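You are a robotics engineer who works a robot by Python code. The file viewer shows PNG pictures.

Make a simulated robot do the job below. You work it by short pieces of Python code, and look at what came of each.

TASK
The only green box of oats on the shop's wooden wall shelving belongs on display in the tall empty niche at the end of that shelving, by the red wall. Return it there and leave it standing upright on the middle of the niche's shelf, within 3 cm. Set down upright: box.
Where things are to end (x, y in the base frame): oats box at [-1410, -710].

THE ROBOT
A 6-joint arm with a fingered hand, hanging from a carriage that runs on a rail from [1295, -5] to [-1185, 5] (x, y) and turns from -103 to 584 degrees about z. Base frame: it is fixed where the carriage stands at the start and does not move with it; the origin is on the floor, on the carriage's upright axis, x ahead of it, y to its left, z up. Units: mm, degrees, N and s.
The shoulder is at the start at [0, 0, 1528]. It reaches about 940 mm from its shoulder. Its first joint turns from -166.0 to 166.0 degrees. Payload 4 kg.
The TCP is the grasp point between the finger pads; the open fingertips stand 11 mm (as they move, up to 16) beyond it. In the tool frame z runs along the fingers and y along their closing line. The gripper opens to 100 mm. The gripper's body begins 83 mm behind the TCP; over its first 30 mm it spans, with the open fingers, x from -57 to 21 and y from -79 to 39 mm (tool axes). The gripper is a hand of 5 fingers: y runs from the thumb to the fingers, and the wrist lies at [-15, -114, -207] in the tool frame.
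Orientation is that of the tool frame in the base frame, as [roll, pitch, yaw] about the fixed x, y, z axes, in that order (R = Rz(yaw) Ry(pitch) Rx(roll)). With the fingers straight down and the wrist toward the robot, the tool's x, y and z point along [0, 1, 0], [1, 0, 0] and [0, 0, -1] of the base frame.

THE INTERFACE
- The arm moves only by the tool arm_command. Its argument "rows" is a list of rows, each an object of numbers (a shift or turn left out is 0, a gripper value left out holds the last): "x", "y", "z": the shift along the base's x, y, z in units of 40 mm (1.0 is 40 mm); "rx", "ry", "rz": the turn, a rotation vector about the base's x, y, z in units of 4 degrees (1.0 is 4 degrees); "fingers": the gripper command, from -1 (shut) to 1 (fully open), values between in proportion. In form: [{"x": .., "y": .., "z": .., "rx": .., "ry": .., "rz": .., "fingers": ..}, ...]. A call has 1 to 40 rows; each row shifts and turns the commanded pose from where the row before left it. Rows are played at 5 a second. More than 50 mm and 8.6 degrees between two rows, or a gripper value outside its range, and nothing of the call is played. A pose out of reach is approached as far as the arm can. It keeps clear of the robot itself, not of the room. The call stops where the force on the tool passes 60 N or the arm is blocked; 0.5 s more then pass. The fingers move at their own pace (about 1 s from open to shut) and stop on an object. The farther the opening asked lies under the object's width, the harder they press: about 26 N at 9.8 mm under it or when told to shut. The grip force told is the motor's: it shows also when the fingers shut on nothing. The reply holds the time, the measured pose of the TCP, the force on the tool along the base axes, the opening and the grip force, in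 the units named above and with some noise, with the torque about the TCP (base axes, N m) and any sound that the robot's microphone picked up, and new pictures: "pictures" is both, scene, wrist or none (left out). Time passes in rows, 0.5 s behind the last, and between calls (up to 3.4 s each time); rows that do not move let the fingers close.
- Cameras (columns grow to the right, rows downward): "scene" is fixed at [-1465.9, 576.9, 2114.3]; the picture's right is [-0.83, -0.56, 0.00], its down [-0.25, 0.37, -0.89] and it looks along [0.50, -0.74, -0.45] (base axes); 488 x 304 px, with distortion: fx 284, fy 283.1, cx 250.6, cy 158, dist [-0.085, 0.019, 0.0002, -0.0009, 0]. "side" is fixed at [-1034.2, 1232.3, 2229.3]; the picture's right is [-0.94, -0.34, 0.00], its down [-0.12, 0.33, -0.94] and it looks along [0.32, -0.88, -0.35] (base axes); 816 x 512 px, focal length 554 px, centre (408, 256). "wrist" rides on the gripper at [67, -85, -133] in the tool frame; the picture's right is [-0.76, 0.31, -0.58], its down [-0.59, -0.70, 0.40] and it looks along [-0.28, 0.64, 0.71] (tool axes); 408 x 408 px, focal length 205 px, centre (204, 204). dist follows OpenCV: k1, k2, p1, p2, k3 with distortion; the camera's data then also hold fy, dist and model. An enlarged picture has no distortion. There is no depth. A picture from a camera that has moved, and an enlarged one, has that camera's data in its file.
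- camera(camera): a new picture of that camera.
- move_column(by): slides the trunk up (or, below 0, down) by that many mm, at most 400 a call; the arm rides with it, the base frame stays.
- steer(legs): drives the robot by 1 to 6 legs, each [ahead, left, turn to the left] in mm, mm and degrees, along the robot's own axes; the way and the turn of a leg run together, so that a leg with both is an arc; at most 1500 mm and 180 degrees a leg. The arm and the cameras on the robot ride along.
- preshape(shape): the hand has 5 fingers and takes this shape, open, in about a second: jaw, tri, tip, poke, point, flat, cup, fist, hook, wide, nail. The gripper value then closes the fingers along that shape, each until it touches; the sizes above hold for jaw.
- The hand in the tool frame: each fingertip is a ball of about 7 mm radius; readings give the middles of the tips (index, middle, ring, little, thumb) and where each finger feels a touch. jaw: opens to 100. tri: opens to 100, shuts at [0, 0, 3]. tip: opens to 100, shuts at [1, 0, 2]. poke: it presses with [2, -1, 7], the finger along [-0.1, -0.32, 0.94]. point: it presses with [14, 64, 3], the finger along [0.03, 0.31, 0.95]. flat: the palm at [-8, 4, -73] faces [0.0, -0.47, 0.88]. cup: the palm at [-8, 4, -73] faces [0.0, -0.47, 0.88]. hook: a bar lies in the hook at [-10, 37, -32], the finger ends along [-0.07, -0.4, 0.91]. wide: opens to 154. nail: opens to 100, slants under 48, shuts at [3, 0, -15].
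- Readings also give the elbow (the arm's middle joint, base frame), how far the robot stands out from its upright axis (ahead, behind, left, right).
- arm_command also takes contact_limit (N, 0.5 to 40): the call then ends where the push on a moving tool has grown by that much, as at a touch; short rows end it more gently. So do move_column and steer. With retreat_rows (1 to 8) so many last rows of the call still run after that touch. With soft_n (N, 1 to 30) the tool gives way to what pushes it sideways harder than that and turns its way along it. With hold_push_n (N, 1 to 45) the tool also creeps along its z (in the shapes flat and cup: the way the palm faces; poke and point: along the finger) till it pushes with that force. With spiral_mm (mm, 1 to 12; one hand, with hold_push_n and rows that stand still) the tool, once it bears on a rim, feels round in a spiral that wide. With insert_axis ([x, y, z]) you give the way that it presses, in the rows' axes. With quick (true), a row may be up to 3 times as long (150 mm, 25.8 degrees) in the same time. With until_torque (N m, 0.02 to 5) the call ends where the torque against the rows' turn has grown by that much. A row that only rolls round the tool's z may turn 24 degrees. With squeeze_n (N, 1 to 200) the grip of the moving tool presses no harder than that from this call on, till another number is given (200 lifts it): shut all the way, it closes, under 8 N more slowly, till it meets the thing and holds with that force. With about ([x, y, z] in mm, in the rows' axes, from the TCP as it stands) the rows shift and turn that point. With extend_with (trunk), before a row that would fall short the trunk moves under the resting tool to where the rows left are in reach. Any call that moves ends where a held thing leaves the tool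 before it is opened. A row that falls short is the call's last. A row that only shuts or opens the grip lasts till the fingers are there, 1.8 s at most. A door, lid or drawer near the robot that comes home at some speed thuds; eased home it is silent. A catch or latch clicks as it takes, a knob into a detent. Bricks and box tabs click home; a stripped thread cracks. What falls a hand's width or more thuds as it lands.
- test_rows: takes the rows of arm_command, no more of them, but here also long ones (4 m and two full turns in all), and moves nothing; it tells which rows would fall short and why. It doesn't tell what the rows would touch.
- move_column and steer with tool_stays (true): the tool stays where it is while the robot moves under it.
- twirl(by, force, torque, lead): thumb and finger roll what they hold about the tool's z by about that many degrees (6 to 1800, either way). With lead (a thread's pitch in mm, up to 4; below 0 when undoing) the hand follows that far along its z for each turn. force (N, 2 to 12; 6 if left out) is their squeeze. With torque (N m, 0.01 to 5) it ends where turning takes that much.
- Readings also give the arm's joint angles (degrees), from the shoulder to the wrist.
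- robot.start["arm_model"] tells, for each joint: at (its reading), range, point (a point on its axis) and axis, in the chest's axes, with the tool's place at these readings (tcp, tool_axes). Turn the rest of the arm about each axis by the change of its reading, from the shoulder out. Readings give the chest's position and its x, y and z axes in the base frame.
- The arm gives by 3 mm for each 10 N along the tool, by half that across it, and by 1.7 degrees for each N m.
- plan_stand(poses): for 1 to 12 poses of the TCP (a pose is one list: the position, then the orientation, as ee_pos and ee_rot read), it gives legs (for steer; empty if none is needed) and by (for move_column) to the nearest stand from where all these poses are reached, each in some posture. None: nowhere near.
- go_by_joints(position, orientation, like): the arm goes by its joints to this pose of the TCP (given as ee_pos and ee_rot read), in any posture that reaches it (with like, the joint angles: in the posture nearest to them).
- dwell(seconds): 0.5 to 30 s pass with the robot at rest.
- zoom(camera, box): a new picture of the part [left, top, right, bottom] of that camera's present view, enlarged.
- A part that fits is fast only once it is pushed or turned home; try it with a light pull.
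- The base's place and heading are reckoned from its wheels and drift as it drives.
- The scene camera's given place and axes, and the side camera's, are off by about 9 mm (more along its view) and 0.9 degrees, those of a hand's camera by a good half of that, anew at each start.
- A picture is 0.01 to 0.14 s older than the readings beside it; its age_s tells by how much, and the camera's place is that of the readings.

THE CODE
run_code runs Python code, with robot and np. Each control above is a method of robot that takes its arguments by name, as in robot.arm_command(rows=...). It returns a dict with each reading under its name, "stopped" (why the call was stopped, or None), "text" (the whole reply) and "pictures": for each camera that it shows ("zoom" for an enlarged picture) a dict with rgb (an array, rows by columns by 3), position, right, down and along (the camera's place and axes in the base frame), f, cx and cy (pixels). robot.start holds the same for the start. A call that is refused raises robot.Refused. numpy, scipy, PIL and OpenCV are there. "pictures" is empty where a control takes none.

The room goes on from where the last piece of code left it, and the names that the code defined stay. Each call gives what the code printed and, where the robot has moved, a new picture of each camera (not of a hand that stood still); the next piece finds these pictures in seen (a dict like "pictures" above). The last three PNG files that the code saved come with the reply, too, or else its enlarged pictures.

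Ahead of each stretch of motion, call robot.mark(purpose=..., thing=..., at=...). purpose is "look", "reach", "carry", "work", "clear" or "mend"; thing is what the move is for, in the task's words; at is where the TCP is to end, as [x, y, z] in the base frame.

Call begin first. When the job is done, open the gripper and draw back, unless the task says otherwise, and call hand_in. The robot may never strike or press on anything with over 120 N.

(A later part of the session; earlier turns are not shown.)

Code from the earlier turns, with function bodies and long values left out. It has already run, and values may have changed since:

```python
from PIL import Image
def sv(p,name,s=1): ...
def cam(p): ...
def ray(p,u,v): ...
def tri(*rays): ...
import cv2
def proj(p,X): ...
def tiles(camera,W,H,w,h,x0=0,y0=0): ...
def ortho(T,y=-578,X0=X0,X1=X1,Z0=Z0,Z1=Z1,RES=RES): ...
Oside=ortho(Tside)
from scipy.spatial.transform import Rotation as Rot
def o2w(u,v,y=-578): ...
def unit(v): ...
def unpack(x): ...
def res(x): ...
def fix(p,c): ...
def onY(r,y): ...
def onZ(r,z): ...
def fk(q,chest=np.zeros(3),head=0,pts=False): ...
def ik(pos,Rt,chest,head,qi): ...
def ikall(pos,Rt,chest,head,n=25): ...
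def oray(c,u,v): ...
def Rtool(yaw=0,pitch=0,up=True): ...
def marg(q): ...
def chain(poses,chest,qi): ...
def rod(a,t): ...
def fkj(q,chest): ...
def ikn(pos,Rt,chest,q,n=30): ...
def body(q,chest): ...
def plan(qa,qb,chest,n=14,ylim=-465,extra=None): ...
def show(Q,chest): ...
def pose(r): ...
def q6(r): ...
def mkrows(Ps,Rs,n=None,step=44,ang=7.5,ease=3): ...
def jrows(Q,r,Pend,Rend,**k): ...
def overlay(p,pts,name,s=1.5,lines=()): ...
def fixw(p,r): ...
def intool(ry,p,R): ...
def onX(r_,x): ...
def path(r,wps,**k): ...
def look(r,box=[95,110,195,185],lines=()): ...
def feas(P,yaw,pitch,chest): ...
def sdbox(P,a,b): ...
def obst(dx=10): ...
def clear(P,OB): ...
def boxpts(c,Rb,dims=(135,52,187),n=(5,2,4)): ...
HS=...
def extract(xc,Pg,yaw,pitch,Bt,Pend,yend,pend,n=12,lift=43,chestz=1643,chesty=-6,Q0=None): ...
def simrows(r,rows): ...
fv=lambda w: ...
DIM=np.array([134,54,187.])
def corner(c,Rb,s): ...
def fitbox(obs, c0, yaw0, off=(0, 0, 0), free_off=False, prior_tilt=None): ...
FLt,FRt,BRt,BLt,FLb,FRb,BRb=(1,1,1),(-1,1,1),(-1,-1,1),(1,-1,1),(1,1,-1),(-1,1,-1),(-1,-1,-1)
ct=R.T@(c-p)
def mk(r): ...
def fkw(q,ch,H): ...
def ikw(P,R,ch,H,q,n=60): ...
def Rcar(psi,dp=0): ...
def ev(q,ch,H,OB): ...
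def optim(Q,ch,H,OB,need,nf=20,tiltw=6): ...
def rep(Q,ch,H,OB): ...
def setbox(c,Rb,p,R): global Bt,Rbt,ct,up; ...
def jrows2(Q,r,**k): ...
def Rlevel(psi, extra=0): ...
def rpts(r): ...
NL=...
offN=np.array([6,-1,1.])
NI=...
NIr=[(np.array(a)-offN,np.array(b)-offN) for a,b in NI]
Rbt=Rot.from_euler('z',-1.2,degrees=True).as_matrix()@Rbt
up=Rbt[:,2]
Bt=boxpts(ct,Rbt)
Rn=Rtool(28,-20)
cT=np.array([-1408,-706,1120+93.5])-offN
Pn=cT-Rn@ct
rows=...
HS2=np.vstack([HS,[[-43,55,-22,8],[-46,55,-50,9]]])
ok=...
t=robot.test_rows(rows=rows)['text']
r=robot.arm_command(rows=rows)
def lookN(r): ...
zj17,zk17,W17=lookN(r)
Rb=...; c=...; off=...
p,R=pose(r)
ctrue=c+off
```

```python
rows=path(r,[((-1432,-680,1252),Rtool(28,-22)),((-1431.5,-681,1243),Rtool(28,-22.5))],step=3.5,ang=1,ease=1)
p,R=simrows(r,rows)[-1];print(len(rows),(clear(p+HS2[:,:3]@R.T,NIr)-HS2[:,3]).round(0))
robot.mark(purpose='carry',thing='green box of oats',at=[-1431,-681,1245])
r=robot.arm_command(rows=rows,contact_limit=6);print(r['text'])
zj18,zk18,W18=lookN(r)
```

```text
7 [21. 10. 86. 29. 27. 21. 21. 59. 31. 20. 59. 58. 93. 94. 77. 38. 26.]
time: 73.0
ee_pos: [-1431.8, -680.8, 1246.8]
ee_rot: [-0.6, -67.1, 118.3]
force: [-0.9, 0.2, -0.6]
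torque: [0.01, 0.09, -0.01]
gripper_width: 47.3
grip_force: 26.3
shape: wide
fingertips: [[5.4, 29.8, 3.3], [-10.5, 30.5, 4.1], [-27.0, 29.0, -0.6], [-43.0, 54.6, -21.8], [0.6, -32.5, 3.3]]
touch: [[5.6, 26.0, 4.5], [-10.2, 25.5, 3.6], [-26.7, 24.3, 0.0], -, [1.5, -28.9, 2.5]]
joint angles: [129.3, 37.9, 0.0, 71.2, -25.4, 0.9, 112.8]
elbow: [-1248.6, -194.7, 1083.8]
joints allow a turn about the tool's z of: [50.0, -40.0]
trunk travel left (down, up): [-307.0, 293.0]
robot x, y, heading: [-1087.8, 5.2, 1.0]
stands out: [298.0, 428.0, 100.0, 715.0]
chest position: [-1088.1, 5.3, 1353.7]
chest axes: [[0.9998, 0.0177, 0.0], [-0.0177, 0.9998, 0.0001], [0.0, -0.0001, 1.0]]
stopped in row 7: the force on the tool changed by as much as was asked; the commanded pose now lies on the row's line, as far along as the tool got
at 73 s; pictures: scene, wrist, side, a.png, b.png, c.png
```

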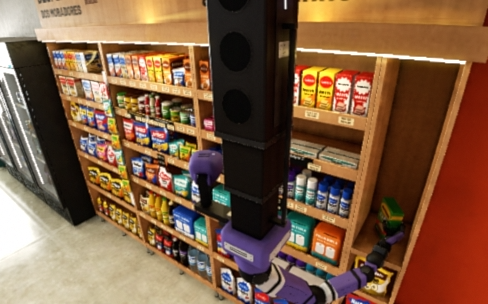

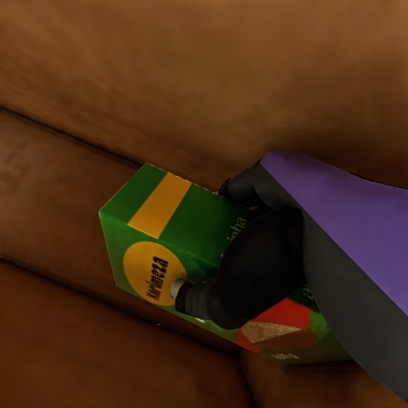

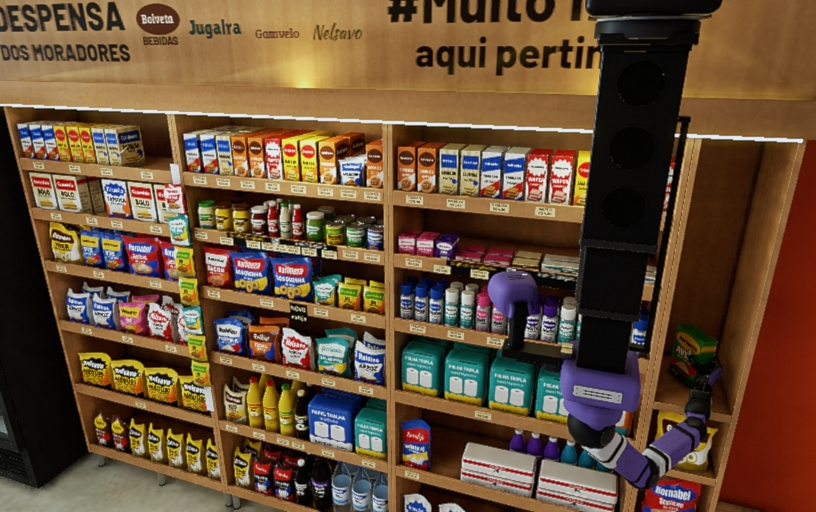

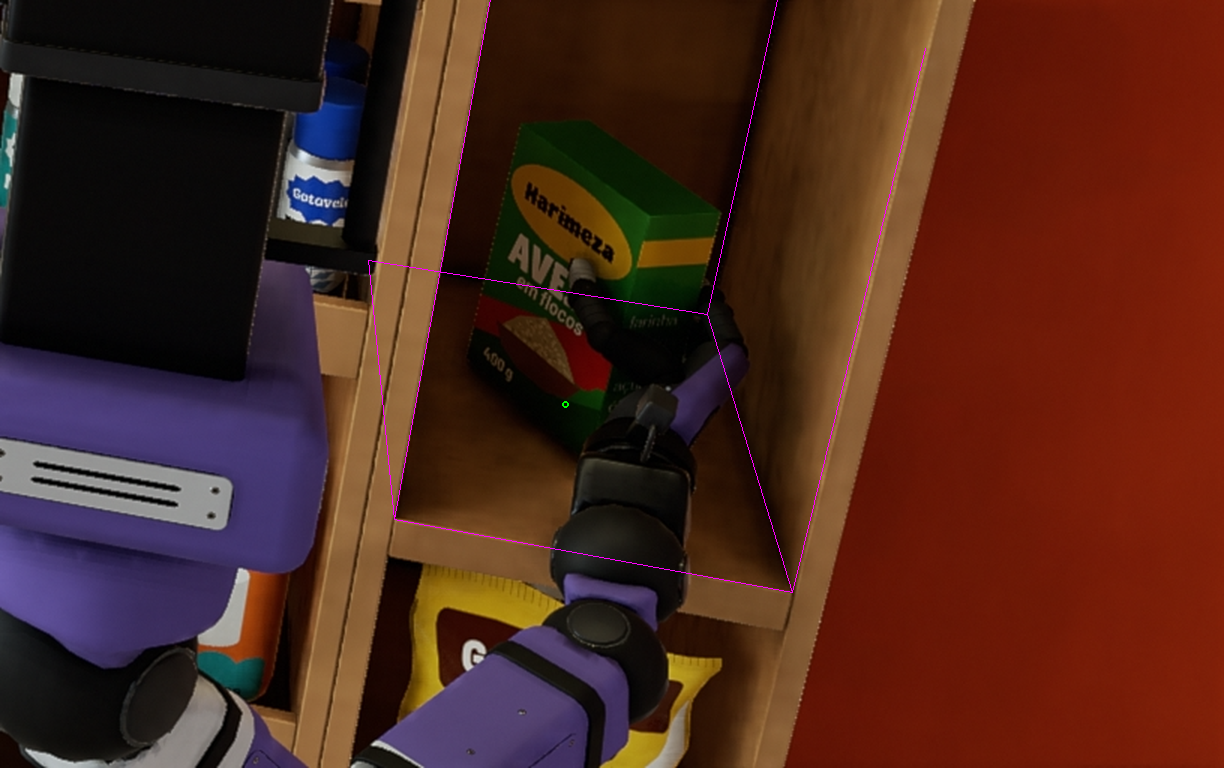

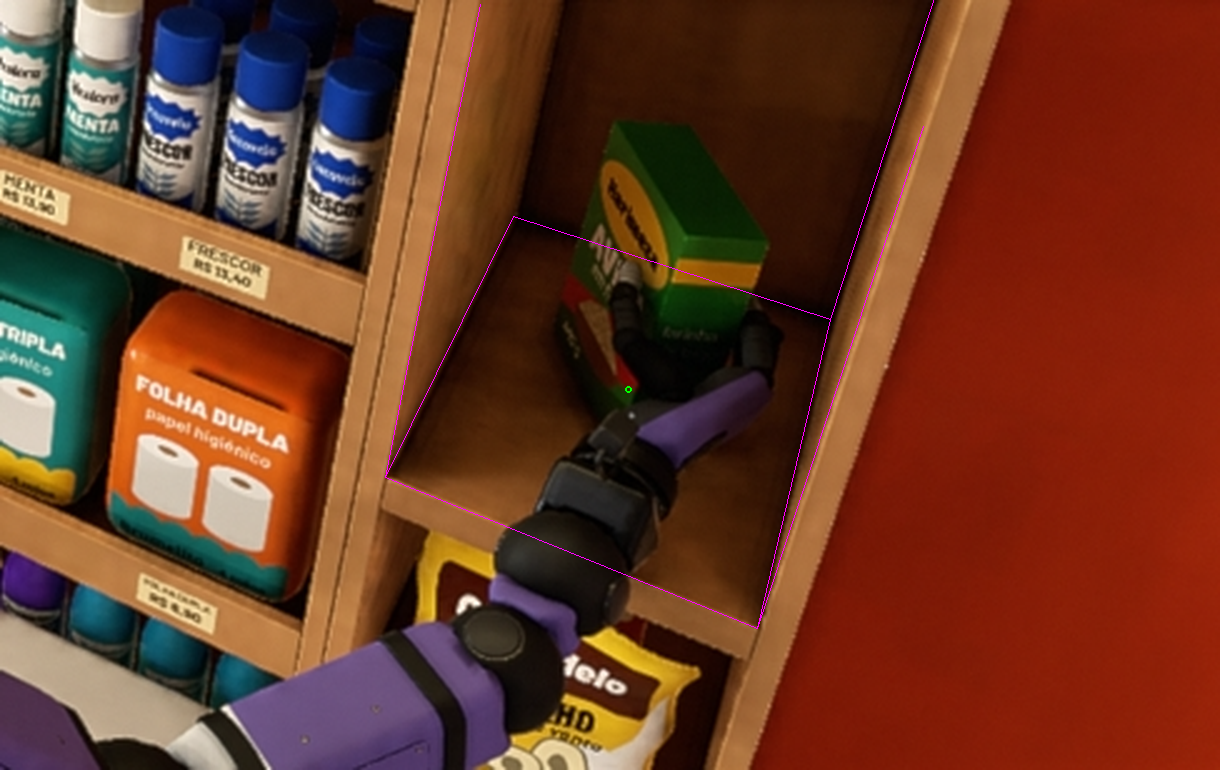

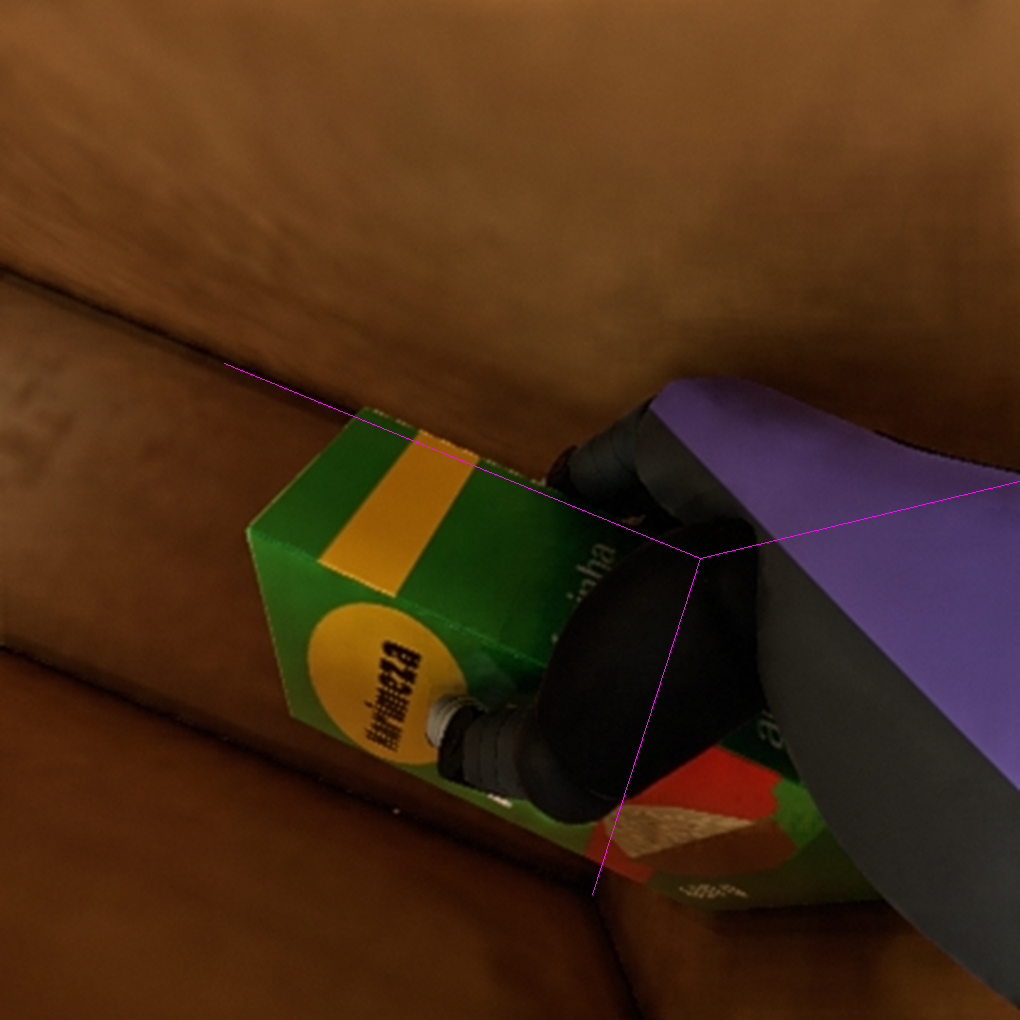

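```python
c,Rb,off=fitbox([(W18,2.5,(247,528),FRt,0),(W18,2.5,(291,714),FLt,0),(W18,2.5,(365,407),BRt,0),(W18,2.5,(710,911),FLb,0),
 (zj18,1.5,(519,124),FLt,1),(zj18,1.5,(650,215),FRt,1),(zj18,1.5,(721,212),BRt,1),(zj18,1.5,(587,120),BLt,1),(zj18,1.5,(468,360),FLb,1),
 (zk18,2.5,(614,122),FLt,1),(zk18,2.5,(681,237),FRt,1),(zk18,2.5,(769,241),BRt,1),(zk18,2.5,(689,125),BLt,1)],(-1410,-705,1215),-60,(0,0,0),free_off=True)
p,R=pose(r);setbox(c,Rb,p,R)
ctrue=c+off;print('true centre',ctrue,'reckoned',p+R@ct,'up',Rb[:,2])
print([corner(ctrue,Rb,(a,b,-1)).round(0) for a in(-1,1) for b in(-1,1)])
# box as it will stand, in the robot's reckoning
bot=p+R@ct-93.5*Rb[:,2];cS=np.r_[bot[:2],1120-1+93.5];RS_=Rot.from_euler('z',np.arctan2(Rb[1,0],Rb[0,0])).as_matrix();print(cS)
def dbox(P): return sdbox((P-cS)@RS_,-DIM/2,DIM/2)
H95=np.vstack([HS[:8],[[6,54,1,8],[-11,55,3,8],[-28,55,0,8],[-43,54,-22,8],[6,54,-24,9],[-28,54,-26,9],[6,48,-46,10],[-11,52,-48,10],[-46,52,-52,10],[0,-55,3,10],[0,-60,-22,11],[0,-45,-45,13],[0,-30,-70,18]]])
r_=dict(r)
wp=[((-1436,-650,1252),Rtool(24,-21)),((-1440,-610,1262),Rtool(20,-18)),((-1440,-540,1275),Rtool(16,-15)),((-1440,-420,1290),Rtool(10,-12))]
mv=path(r_,wp,step=26,ang=3,ease=4)
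for p,R in [pose(r)]+simrows(r,mv):
    P=p+H95[:,:3]@R.T;a=clear(P,NIr)-H95[:,3];b=dbox(P)-H95[:,3];print(p.round(0),'wall',round(a.min()),a.argmin(),'box',round(b.min()),b.argmin())
```

```text
fit [-1410.   -699.1  1217.6     2.2     0.8   -60.1     1.1    -4.8    -1.4] res 1.6
centre in tool [-40.25  -3.04  12.91]
[[-0.4   0.05  0.91]
 [-0.04 -1.    0.03]
 [ 0.91 -0.02  0.4 ]]
z 1119.389646027954 1310.1330908868654
true centre [-1408.94  -703.93  1216.13] reckoned [-1416.16  -703.71  1214.76] up [-0.03 -0.03  1.  ]
[array([-1463.,  -656.,  1123.]), array([-1416.,  -629.,  1125.]), array([-1397.,  -773.,  1121.]), array([-1350.,  -746.,  1123.])]
[-1413.74  -700.79  1212.5 ]
[-1432.  -681.  1247.] wall 14 1 box 1 19
[-1432.  -677.  1247.] wall 15 1 box 3 19
[-1434.  -669.  1249.] wall 17 1 box 9 19
[-1435.  -656.  1251.] wall 18 15 box 13 13
[-1437.  -639.  1255.] wall 17 15 box 9 8
[-1440.  -616.  1261.] wall 15 15 box 14 10
[-1440.  -592.  1266.] wall 15 15 box 35 10
[-1440.  -568.  1270.] wall 15 15 box 58 10
[-1440.  -543.  1275.] wall 17 15 box 81 10
[-1440.  -519.  1278.] wall 23 13 box 104 10
[-1440.  -494.  1282.] wall 29 10 box 126 10
[-1440.  -469.  1285.] wall 42 10 box 150 10
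[-1440.  -450.  1287.] wall 58 10 box 169 10
[-1440.  -435.  1289.] wall 71 10 box 183 10
[-1440.  -425.  1290.] wall 81 10 box 193 10
[-1440.  -420.  1290.] wall 85 10 box 198 10
at 73 s; pictures: none, as the robot has not moved
```

```python
rows=[dict(fingers=fv(62)),dict(fingers=fv(95))]+mv
t=robot.test_rows(rows=rows)['text'];print(len(rows),t)
if t.startswith('every'):
    robot.mark(purpose='clear',thing='green box of oats',at=[-1440,-420,1290])
    r=robot.arm_command(rows=rows);print(r['text'])
    zj19,zk19,W19=lookN(r)
```

```text
17 every row is in reach
fingertips at the last pose, as now bent (base frame): [[-1469.0, -429.0, 1296.0], [-1468.0, -432.0, 1279.0], [-1467.0, -432.0, 1263.0], [-1495.0, -418.0, 1243.0], [-1407.0, -418.0, 1291.0]]
time: 78.6
ee_pos: [-1439.1, -420.9, 1287.6]
ee_rot: [0.9, -78.2, 99.3]
force: [0.9, -0.1, 0.1]
torque: [0.01, 0.05, 0.0]
gripper_width: 92.9
grip_force: 0.1
shape: wide
fingertips: [[5.4, 53.1, 1.2], [-11.0, 54.0, 3.5], [-26.1, 55.6, 0.4], [-43.7, 52.4, -19.7], [0.2, -56.0, 1.6]]
joint angles: [152.5, 14.7, 0.0, 129.3, -42.0, -34.3, 130.3]
elbow: [-1205.8, -58.9, 1004.0]
joints allow a turn about the tool's z of: [20.0, -120.0]
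trunk travel left (down, up): [-307.0, 293.0]
robot x, y, heading: [-1087.8, 5.2, 1.0]
stands out: [298.0, 435.0, 96.0, 443.0]
chest position: [-1088.1, 5.3, 1353.8]
chest axes: [[0.9998, 0.0176, 0.0], [-0.0176, 0.9998, 0.0001], [0.0, -0.0001, 1.0]]
at 79 s; pictures: scene, wrist, side, a.png, b.png, c.png
```

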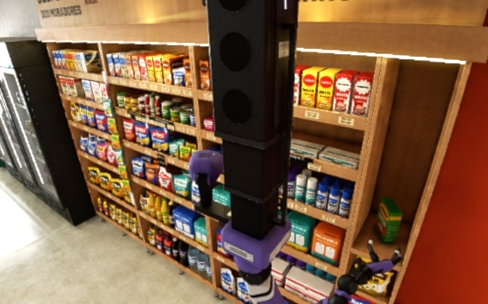

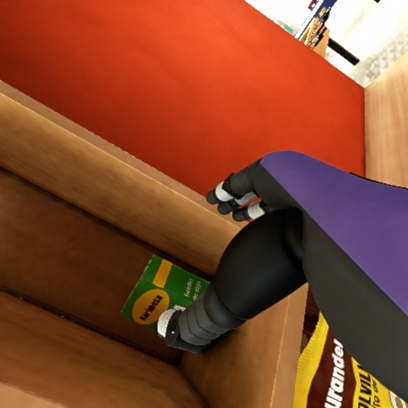

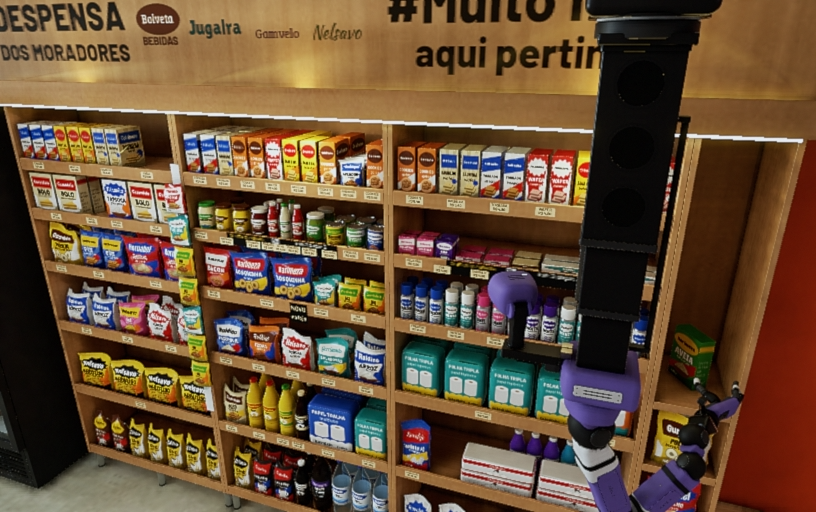

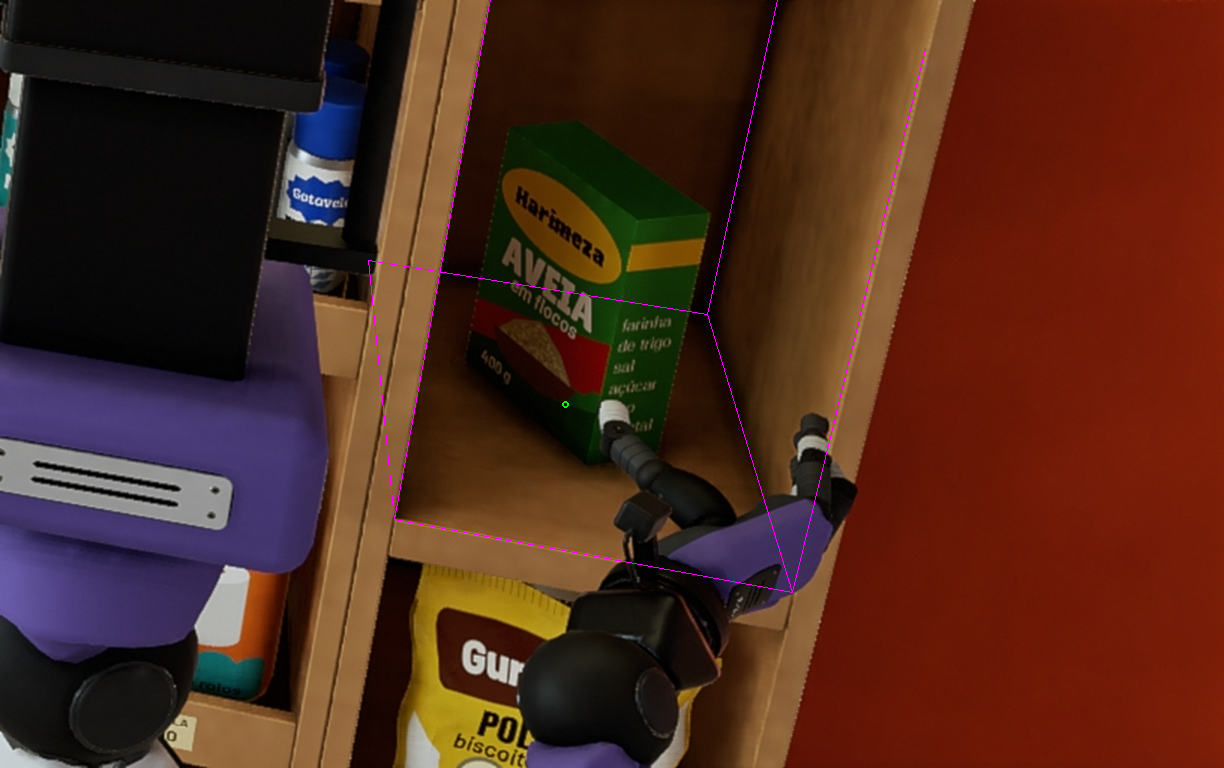

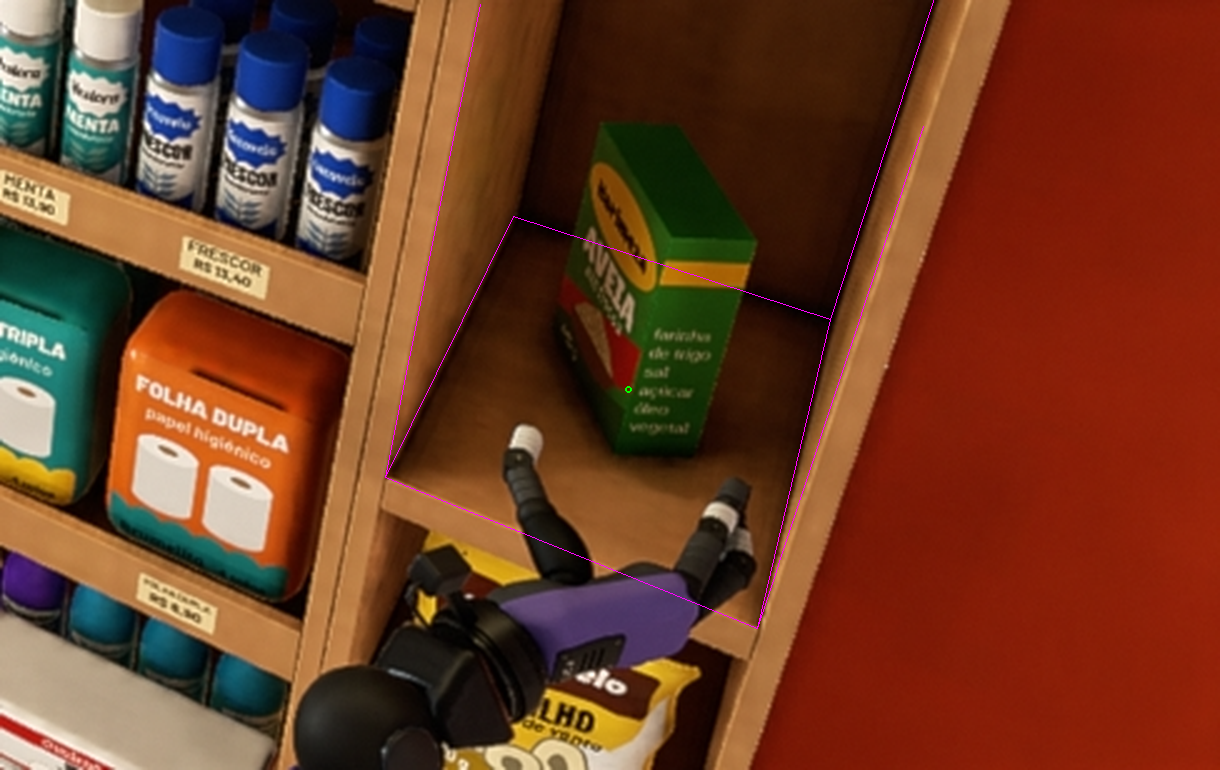

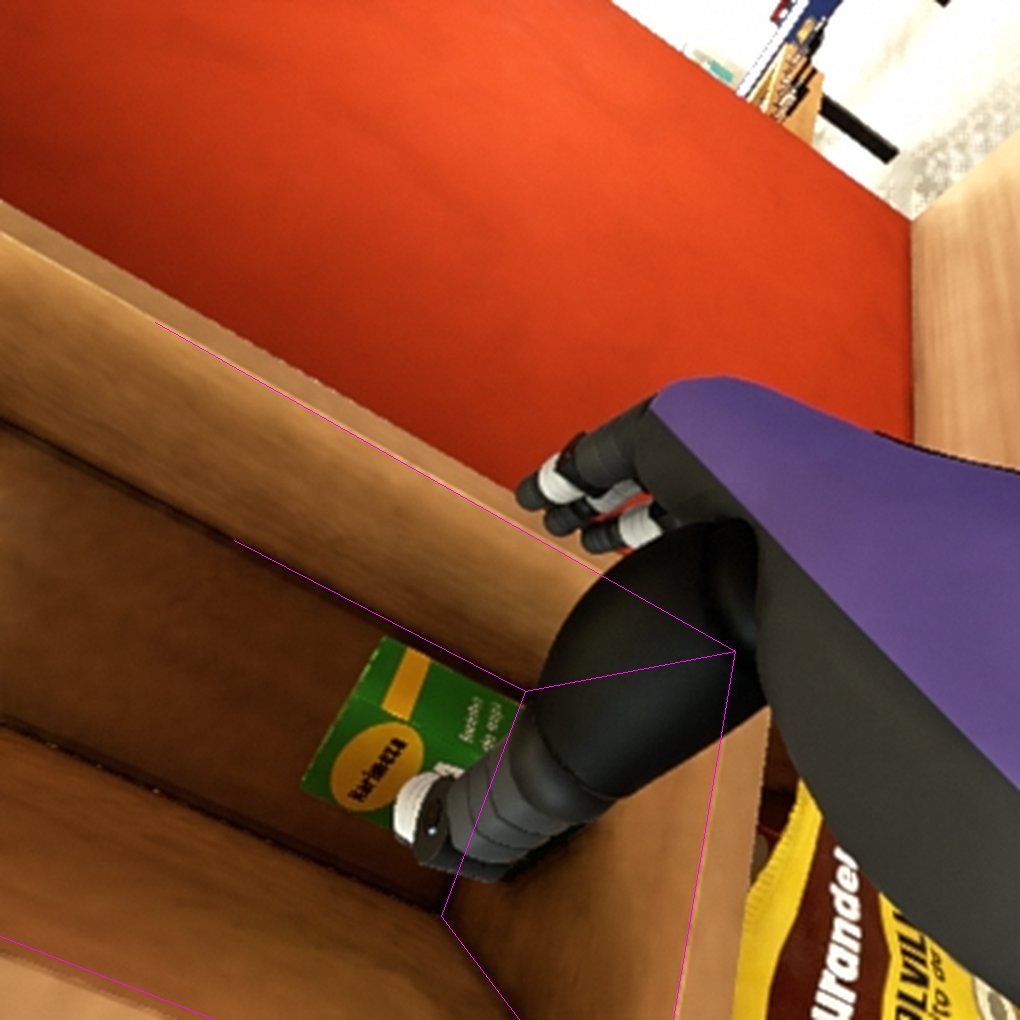

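```python
c,Rb,_=fitbox([(zj19,1.5,(509,128),FLt,0),(zj19,1.5,(638,219),FRt,0),(zj19,1.5,(710,212),BRt,0),(zj19,1.5,(577,121),BLt,0),(zj19,1.5,(467,362),FLb,0),(zj19,1.5,(588,463),FRb,0),
 (zk19,2.5,(601,123),FLt,0),(zk19,2.5,(667,238),FRt,0),(zk19,2.5,(757,240),BRt,0),(zk19,2.5,(677,124),BLt,0),(zk19,2.5,(614,451),FRb,0),(zk19,2.5,(695,455),BRb,0)],(-1410,-705,1215),-60)
print(c,'off target',np.linalg.norm(c[:2]-[-1410,-710]),'tilt',np.degrees(np.arccos(Rb[2,2])))
T2=tiles('side',816,512,272,170,0,80);O2=ortho(T2)
Image.fromarray(cv2.absdiff(Oside,O2)).save('a.png')
```

```text
fit [-1405.2  -705.1  1214.4    -0.3     0.5   -60.2     0.      0.      0. ] res 2.5
[-1405.19  -705.06  1214.42] off target 6.892097374955292 tilt 0.6042907791033324
at 79 s; pictures: a.png
```

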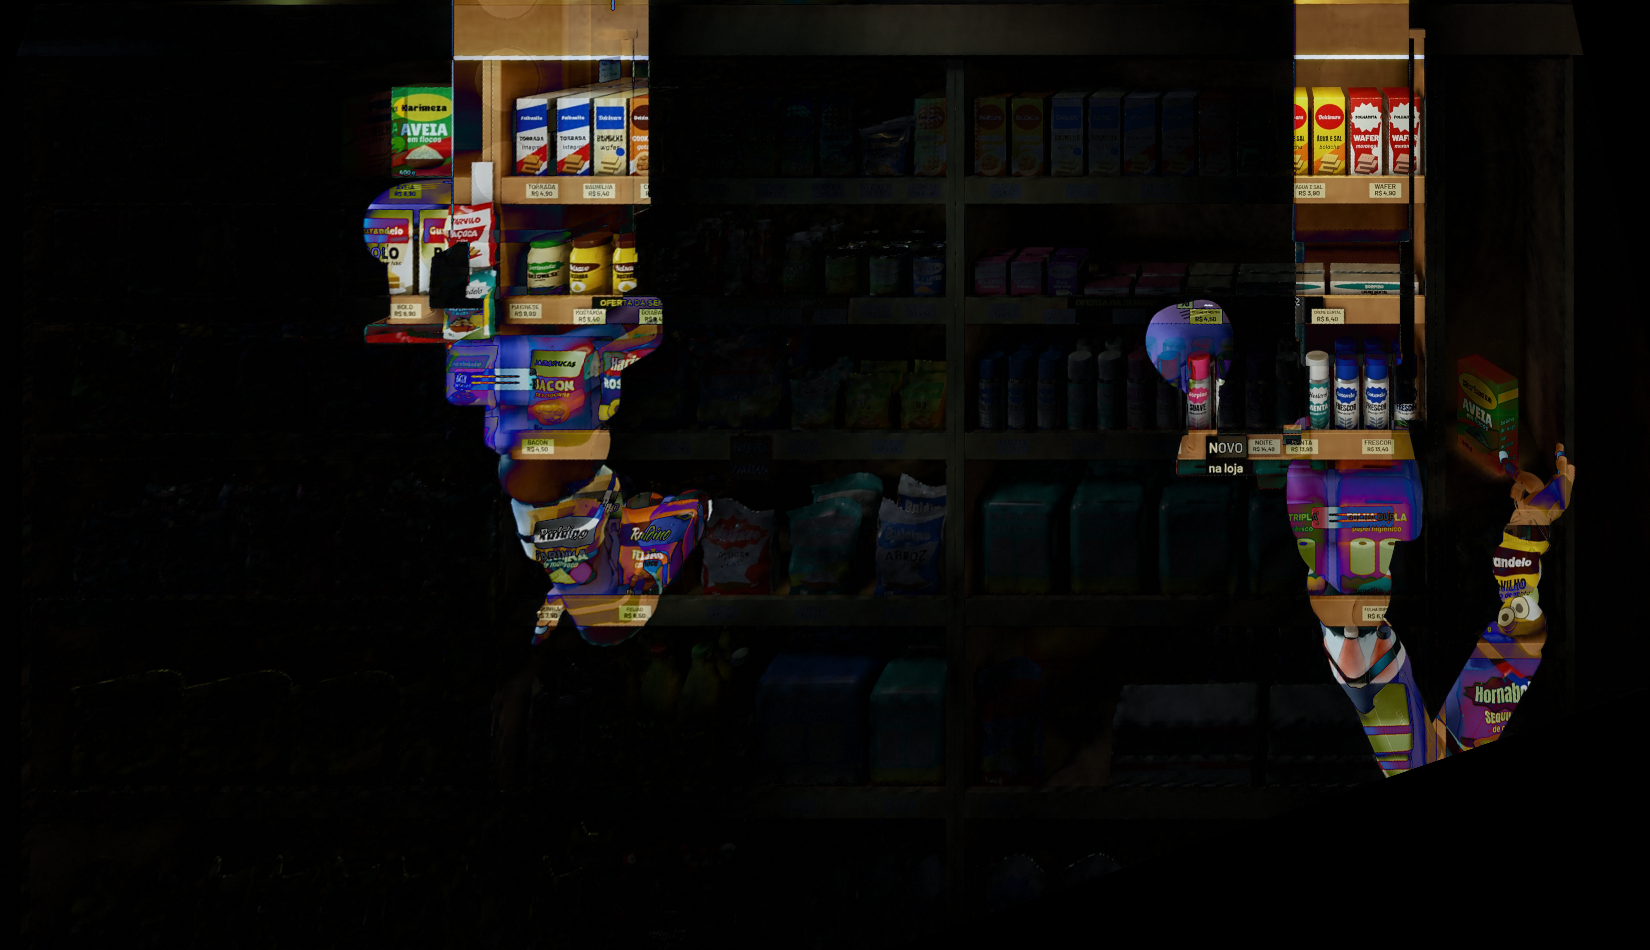

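Request:
hand_in()

```text
Handed in.
```

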